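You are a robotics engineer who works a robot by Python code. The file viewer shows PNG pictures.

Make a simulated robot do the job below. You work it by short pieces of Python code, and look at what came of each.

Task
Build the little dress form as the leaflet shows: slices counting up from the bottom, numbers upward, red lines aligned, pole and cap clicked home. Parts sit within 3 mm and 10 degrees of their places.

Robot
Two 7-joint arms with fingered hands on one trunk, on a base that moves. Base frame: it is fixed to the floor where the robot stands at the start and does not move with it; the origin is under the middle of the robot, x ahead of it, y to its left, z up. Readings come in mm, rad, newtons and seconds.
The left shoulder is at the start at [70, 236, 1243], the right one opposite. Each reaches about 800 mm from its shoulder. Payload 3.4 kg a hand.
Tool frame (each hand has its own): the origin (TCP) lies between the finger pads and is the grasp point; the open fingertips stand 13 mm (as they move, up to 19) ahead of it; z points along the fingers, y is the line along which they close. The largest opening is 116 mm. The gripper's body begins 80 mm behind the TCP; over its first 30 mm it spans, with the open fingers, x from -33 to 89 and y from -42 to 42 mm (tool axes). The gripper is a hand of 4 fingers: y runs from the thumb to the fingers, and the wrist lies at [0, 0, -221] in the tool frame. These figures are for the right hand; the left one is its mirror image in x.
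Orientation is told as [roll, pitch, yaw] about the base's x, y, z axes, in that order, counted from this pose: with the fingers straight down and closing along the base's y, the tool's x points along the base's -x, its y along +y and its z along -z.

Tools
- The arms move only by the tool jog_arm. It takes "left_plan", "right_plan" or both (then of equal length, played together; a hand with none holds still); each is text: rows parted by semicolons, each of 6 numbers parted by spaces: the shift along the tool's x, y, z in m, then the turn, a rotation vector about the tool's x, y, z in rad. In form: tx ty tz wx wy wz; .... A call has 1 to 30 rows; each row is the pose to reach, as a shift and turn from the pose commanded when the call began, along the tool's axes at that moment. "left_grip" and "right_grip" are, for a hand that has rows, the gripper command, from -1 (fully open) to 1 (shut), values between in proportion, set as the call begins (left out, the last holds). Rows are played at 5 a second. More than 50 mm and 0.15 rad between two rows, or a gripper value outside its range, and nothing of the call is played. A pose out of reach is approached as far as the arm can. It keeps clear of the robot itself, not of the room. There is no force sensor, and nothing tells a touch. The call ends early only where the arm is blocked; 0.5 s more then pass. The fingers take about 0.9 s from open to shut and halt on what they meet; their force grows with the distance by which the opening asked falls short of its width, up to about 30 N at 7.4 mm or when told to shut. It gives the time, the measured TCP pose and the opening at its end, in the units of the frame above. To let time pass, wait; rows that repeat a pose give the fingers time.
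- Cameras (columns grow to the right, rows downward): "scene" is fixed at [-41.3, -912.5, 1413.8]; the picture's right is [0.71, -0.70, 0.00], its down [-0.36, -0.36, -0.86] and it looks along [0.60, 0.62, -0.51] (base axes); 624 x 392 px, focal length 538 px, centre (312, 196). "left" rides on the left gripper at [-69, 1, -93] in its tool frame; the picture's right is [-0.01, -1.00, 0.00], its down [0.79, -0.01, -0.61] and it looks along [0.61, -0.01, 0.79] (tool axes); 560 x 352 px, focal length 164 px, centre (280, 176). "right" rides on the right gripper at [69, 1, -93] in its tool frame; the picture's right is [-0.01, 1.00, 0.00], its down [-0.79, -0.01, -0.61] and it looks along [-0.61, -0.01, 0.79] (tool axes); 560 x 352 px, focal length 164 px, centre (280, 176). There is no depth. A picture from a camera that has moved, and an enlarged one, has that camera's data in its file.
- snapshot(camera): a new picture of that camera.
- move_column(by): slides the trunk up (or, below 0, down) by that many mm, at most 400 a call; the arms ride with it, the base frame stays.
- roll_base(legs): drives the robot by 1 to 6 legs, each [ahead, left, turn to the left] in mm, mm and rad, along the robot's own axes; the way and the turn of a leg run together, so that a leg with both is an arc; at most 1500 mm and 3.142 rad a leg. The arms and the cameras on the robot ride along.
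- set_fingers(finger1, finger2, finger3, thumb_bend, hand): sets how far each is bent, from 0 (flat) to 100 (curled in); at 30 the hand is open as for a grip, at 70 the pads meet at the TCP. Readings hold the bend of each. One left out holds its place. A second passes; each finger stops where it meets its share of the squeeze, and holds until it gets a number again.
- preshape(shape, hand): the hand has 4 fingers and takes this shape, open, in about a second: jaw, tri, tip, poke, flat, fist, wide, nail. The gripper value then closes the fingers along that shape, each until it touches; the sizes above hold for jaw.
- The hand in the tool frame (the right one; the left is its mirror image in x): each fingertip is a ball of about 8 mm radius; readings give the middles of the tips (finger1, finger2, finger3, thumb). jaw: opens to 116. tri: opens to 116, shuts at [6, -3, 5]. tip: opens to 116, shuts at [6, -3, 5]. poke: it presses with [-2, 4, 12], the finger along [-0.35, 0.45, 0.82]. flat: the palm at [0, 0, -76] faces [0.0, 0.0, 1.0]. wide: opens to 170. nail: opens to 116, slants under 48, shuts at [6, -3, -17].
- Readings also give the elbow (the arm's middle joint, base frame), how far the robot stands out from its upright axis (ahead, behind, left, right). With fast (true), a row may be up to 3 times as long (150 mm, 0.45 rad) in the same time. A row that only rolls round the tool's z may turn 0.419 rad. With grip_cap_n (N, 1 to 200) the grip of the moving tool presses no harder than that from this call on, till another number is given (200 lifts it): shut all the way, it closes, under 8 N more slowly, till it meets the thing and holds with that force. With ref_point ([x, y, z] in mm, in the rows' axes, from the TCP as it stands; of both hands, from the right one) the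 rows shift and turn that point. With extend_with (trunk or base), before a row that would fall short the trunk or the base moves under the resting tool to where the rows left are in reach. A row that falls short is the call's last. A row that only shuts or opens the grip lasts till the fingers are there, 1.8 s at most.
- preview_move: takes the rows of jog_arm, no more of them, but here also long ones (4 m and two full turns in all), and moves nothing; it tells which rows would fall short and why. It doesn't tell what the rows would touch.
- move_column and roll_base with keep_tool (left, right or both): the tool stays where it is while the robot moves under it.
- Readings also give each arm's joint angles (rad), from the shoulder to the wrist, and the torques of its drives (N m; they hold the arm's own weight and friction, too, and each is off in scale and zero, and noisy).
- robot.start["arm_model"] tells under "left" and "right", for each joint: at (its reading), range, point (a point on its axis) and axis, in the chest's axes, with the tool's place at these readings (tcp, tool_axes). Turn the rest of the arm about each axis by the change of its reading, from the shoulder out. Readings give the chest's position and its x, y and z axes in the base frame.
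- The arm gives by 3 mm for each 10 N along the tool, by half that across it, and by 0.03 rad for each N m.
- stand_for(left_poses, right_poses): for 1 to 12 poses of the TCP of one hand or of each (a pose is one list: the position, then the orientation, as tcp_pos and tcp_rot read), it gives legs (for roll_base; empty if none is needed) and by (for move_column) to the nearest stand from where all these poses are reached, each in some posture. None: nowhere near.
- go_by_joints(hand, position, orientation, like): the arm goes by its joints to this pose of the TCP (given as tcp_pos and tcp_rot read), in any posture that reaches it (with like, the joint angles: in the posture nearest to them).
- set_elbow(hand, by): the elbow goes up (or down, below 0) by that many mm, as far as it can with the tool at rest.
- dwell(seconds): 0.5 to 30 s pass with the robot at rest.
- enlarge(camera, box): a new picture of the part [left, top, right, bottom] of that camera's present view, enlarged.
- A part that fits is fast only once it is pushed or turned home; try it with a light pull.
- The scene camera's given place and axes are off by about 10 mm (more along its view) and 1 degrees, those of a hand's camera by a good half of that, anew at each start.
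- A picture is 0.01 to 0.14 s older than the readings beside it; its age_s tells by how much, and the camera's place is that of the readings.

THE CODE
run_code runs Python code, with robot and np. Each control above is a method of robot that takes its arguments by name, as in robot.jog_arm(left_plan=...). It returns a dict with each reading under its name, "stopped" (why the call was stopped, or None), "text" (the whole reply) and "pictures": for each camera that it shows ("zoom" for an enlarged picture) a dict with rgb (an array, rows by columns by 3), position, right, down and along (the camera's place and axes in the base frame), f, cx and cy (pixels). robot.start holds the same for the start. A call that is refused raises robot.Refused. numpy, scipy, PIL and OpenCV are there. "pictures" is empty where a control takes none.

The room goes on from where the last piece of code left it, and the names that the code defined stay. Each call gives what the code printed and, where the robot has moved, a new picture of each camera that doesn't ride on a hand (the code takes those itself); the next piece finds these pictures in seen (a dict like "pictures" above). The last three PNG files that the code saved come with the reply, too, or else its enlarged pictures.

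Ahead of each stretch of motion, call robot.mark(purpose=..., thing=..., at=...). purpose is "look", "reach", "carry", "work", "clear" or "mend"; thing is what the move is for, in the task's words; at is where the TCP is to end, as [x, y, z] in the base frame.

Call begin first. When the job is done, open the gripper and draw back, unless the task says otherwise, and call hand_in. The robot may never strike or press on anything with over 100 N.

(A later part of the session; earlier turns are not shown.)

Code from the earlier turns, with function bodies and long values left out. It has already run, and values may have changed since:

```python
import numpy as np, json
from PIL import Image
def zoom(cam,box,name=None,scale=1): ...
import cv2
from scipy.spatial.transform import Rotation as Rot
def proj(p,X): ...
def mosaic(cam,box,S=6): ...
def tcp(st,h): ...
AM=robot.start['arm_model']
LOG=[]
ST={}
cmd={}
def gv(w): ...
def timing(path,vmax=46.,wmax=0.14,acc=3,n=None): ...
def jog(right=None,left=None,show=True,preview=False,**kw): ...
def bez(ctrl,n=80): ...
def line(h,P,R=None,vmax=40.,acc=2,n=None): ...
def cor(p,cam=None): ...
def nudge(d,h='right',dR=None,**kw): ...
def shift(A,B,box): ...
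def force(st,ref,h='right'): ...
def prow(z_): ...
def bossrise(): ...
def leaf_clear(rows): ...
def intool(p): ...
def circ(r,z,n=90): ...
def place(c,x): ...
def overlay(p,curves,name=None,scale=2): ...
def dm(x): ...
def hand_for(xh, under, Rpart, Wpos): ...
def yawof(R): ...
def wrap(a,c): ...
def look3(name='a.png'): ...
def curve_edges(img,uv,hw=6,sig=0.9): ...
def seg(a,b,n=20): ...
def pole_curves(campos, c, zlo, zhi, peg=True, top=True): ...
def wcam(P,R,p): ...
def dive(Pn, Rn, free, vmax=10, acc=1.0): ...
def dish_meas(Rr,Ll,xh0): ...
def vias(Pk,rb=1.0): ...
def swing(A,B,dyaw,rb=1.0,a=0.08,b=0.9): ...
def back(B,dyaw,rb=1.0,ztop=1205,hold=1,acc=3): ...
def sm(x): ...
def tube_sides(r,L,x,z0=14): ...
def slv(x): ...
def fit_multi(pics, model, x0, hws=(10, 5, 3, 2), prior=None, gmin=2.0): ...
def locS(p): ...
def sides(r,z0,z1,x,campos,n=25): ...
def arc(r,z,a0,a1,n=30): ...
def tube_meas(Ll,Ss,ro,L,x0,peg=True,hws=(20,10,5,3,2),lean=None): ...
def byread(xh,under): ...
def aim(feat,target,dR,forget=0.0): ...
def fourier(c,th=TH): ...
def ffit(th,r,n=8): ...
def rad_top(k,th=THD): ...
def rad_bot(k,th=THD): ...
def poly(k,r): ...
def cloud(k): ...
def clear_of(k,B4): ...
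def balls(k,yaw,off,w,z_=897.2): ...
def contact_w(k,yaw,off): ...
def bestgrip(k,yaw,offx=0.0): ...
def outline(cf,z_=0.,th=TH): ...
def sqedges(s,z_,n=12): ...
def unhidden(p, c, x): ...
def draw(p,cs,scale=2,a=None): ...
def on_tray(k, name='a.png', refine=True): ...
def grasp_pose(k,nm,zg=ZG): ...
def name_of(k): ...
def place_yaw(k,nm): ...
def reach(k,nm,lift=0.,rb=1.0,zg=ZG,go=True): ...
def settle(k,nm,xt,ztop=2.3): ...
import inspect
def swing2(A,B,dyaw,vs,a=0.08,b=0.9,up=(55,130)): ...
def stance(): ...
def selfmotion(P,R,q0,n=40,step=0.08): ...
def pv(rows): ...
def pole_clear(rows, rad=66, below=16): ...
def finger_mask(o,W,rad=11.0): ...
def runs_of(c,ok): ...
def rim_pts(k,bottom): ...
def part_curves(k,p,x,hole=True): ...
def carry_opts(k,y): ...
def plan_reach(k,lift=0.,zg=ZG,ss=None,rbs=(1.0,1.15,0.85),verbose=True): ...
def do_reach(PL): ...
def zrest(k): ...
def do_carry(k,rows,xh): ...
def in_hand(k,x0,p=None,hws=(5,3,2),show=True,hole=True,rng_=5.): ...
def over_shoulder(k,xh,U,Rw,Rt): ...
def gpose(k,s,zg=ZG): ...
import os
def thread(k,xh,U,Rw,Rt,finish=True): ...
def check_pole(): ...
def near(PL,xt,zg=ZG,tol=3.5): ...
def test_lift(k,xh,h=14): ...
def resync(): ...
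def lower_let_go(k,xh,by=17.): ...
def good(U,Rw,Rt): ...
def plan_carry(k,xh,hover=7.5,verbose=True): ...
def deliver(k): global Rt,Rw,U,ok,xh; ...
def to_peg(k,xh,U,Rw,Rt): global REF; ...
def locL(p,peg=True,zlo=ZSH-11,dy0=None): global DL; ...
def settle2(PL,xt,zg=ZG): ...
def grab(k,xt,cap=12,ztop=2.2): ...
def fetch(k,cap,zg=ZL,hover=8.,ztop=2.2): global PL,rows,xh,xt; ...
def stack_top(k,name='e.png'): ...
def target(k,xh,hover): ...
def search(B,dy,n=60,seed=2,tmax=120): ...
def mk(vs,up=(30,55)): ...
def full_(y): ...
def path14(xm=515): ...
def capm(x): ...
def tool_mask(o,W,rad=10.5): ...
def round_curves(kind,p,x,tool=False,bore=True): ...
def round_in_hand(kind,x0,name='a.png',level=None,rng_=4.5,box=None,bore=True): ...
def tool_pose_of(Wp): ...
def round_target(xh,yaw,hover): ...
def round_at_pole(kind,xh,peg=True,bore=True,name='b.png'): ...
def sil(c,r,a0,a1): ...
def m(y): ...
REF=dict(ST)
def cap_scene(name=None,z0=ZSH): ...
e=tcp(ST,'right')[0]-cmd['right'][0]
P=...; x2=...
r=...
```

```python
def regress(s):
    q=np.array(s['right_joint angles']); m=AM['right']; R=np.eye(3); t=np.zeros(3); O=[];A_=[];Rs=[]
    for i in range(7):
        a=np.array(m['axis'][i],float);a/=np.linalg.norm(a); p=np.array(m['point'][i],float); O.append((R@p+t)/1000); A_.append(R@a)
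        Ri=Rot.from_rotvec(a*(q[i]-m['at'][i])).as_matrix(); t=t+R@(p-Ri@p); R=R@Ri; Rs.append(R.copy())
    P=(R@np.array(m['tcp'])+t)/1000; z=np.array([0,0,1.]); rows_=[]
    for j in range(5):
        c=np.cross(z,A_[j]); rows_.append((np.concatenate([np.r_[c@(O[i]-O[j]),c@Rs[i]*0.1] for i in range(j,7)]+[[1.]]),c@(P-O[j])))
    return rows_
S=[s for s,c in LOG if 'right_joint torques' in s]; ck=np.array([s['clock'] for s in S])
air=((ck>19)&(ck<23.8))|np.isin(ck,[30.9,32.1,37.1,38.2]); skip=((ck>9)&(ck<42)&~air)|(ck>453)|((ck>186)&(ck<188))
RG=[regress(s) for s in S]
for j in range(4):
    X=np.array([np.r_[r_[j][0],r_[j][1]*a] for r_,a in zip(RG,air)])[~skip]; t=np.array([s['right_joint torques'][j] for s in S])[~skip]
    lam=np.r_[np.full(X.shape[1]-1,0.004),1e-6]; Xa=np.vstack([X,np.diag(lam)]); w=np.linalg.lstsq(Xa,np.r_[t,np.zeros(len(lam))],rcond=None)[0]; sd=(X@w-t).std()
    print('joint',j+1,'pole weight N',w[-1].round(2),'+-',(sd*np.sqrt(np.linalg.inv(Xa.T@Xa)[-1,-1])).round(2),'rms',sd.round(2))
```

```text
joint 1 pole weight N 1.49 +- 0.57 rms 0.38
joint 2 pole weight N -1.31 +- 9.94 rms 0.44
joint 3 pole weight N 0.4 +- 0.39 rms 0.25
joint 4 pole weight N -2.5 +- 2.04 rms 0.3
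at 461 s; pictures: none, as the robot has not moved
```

```python
A=cmd['right']; End=np.array([470.,60.,1265.])
robot.mark(purpose='clear',thing='cap',at=[float(v) for v in End])
jog([A],right_grip=gv(50),grip_cap_n=12,show=False)
Ps=bez([A[0],A[0]+[0,0,35],A[0]+[0,-10,70],End+[10,70,0],End],80); rows=timing([(p,A[1]) for p in Ps],vmax=42,acc=2.5); t=pv(rows); print(len(rows),t,leaf_clear(rows))
if t=='OK': jog(rows,right_grip=-1.0)
cap_scene(); stack_top(14); os.remove('e.png')
M=mosaic('left',[225,55,345,290],4); Ms=mosaic('scene',[85,0,170,155],6)
a=M['rgb']; b=Ms['rgb']; H=max(len(a),len(b)); Image.fromarray(np.hstack([np.pad(a,((0,H-len(a)),(0,0),(0,0))),np.pad(b,((0,H-len(b)),(0,0),(0,0)))])).save('a.png')
```

```text
8 OK 172.3826693063983
t 464.6 stopped None chest [65.6, -125.5, 1395.3]
right [467.9, 58.6, 1264.1] [ 0.3 -0.7 -2.9] open 115.7 q [  99.   49.  -83.  115.  100. -100.   26.] elbow [555.5, -232.3, 1432.3] err [-2.1 -1.4 -0.9] [-0.3  -0.12 -0.06]
left [397.7, 268.2, 1095.3] [-179.8  -70.   175.3] open 115.8 q [  22.   32.  -63.   77. -151.  -47.  -81.] elbow [-72.6, 248.9, 1173.8] err [-0.9  1.1 -0.7] [-0.07  0.02  0.06]
cap: sideways -0.22 underside less shoulder 1.22 fit 0.38
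top of 14 [  -0.      0.   1142.85] expected 1143.0 yaw -1.4 fit 0.13
at 465 s; pictures: scene, a.png
```

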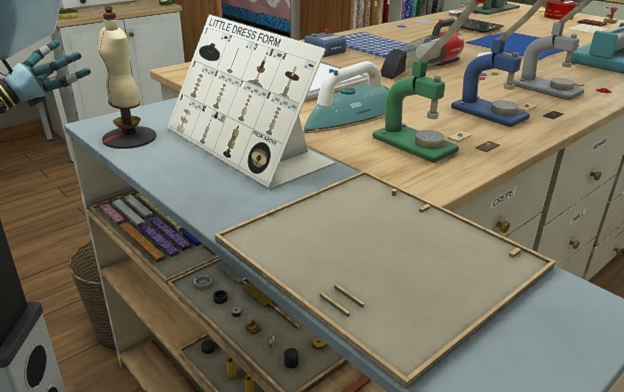

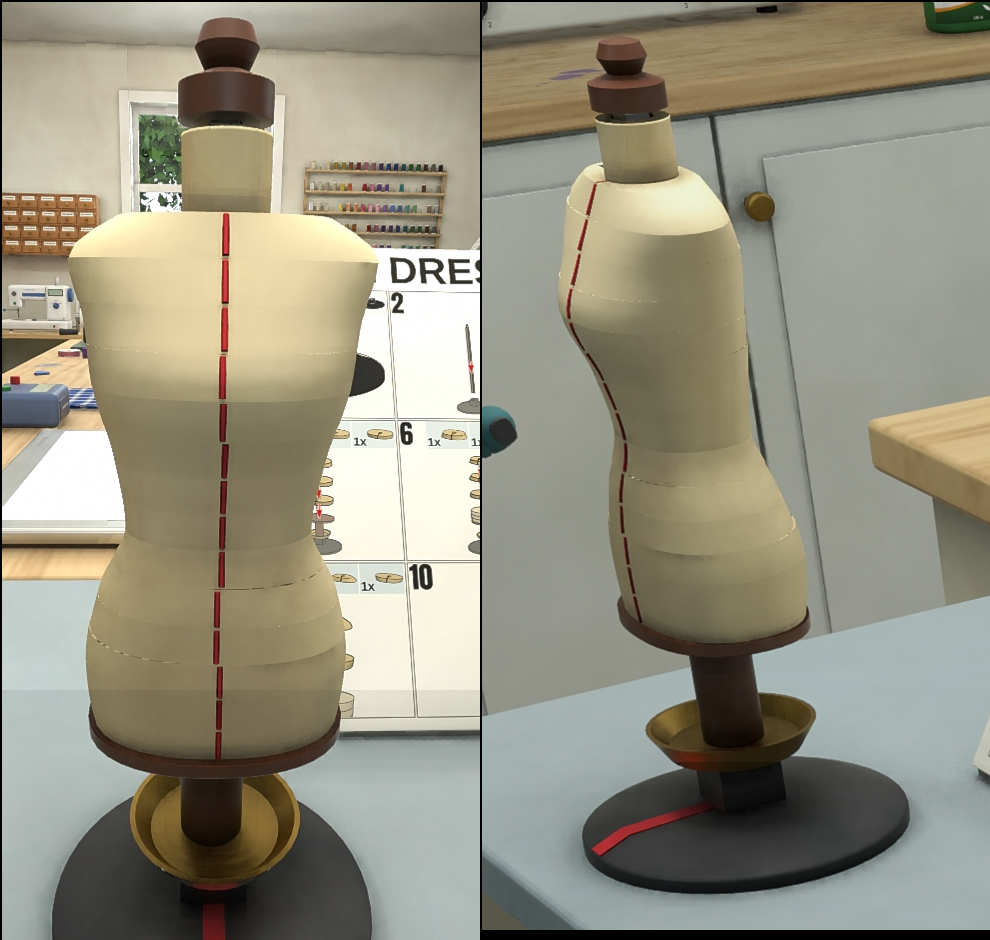

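```python
Pm,Rm=tcp(ST,'right'); s0=robot.start['pictures']['scene']; s1=robot.snapshot(camera='scene')['pictures']['scene']
for nm,b in (('stand',(100,125,160,152)),('leaflet',(190,40,290,160)),('tray corner',(500,245,570,290)),('tray corner 2',(210,222,238,256))): print(nm,'shift px',shift(s0,s1,b).round(2))
z1=zoom('scene',[226,122,256,140.85]); pr=cor(robot.snapshot(camera='right')['pictures']['right'],'right')
Wp=np.array([[625.,-55,965]]); u=proj(pr,Wp)[0]; print(u)
z2=zoom('right',[u[0]-46.7,u[1]-29.3,u[0]+46.7,u[1]+29.3])
Image.fromarray(np.hstack([cv2.resize(z1['rgb'],(840,528),interpolation=cv2.INTER_CUBIC),cv2.resize(z2['rgb'][::-1,::-1],(840,528),interpolation=cv2.INTER_CUBIC)])).save('b.png')
Image.fromarray(np.hstack([s0['rgb'],s1['rgb']])).save('c.png'); os.remove('a.png')
```

```text
stand shift px [-0.32 -0.13]
leaflet shift px [ 0.06 -0.16]
tray corner shift px [ 2.05 -1.9 ]
tray corner 2 shift px [-0.09 -0.15]
[242.129 157.717]
at 465 s; pictures: b.png, c.png
```

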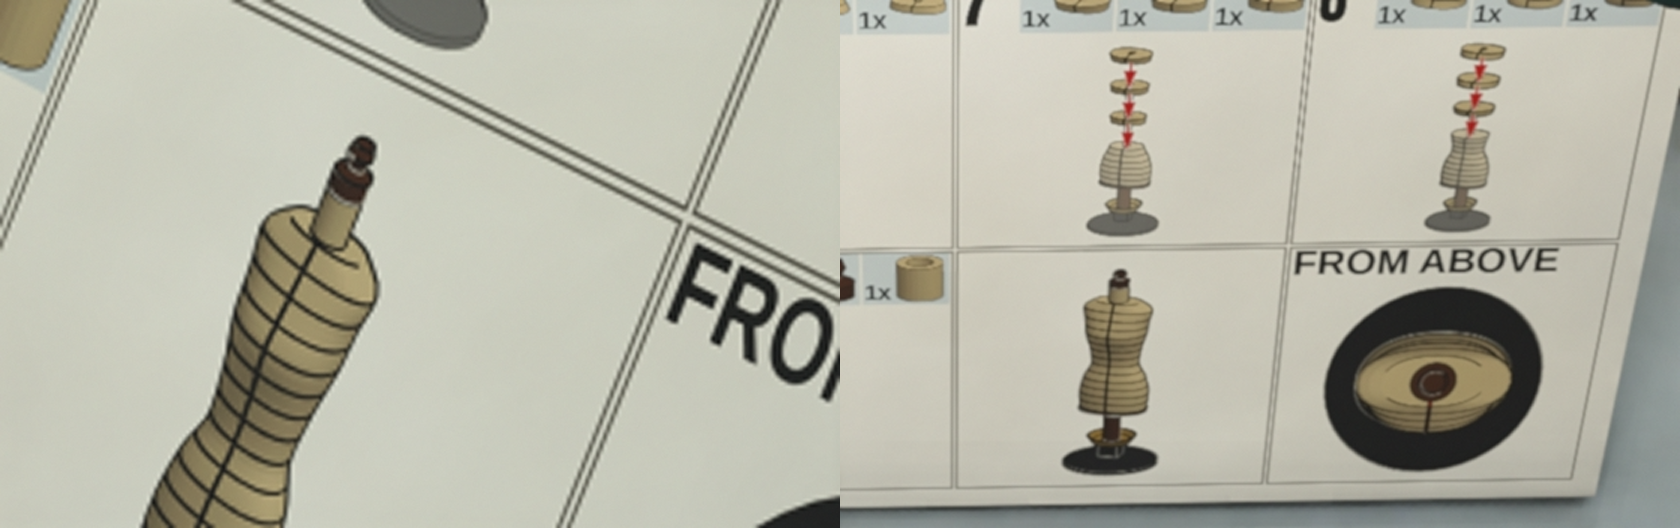

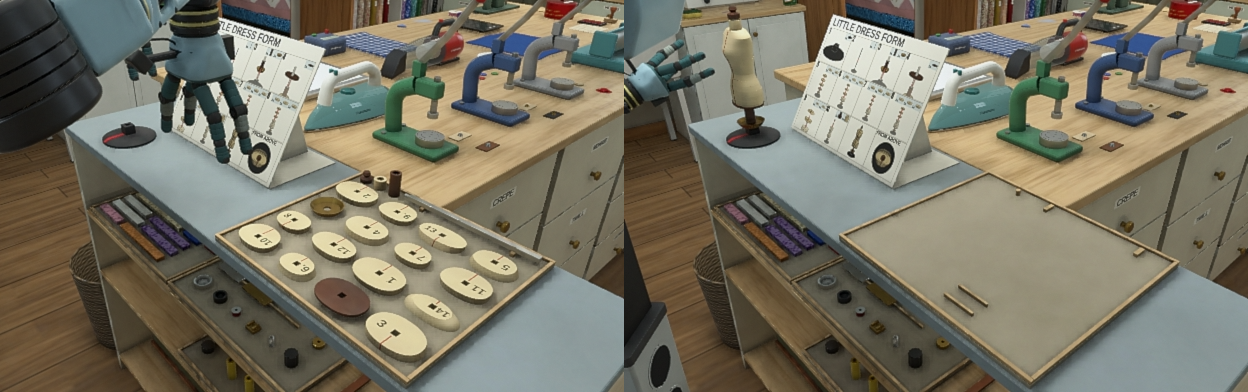

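```python
P,R=cmd['left']; End=P+[-85,30,10]; rows=line('left',End,vmax=30,acc=2); t=jog(left=rows,preview=True); print(t[:160])
if 'every row' in t:
    robot.mark(purpose='clear',thing='dress form',at=[float(v) for v in End.round()]); jog(left=rows)
cap_scene(); stack_top(14)
for n in ('b.png','c.png','e.png'): os.remove(n)
zoom('scene',[10,0,260,157],'a.png',1.6)
```

```text
every row is in reach
left fingertips at the last pose, as now bent (base frame): [[316.0, 362.0, 1125.0], [329.0, 361.0, 1089.0], [318.0, 229.0, 1089.0], [305.
t 467.0 stopped None chest [65.1, -125.4, 1394.8]
right [467.5, 60.7, 1263.9] [ 0.3 -0.7 -2.9] open 115.7 q [  99.   49.  -83.  115.  100. -100.   26.] elbow [551.8, -227.1, 1430.5] err [-2.5  0.7 -1.1] [-0.3  -0.12 -0.06]
left [313.0, 295.0, 1104.7] [-179.7  -70.   175.3] open 115.8 q [  21.   49.  -69.   87. -142.  -54.  -83.] elbow [-138.8, 277.8, 1213.5] err [-0.6 -2.1 -1.3] [-0.11  0.02  0.17]
cap: sideways -0.22 underside less shoulder 1.22 fit 0.36
top of 14 [   0.     -0.   1142.85] expected 1143.0 yaw -1.5 fit 0.11
at 467 s; pictures: scene, a.png
```

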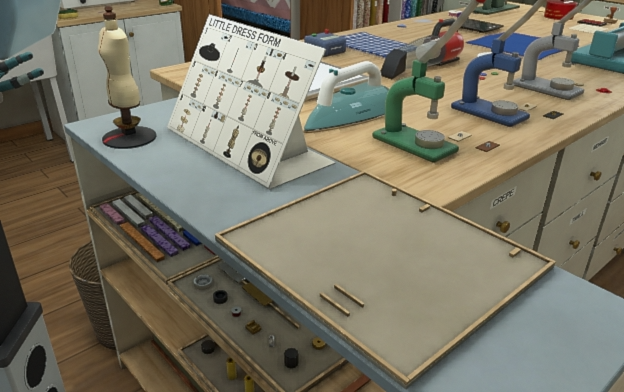

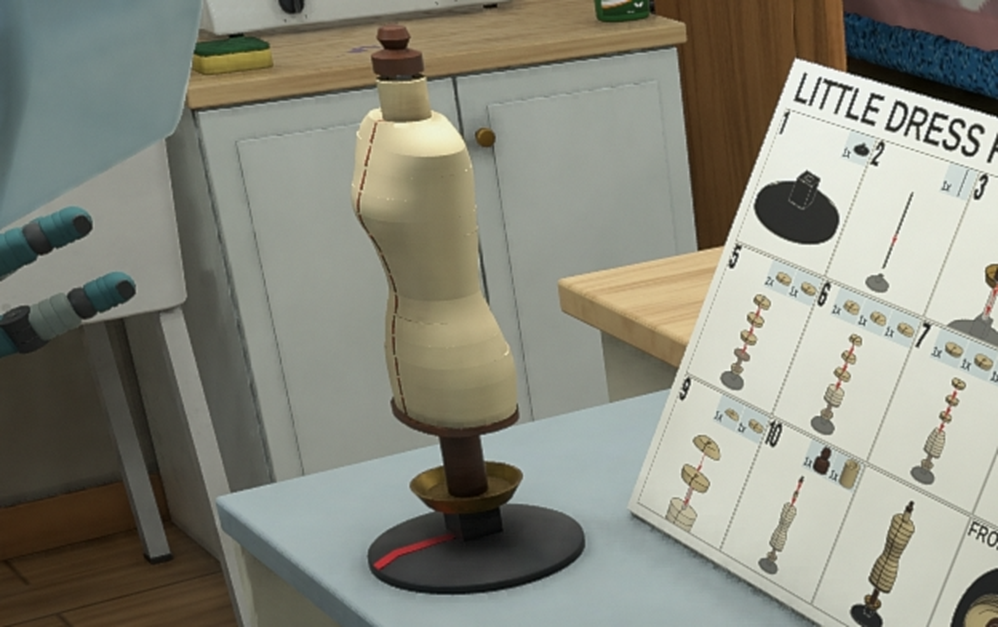

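Request:
hand_in()

```text
Handed in.
```

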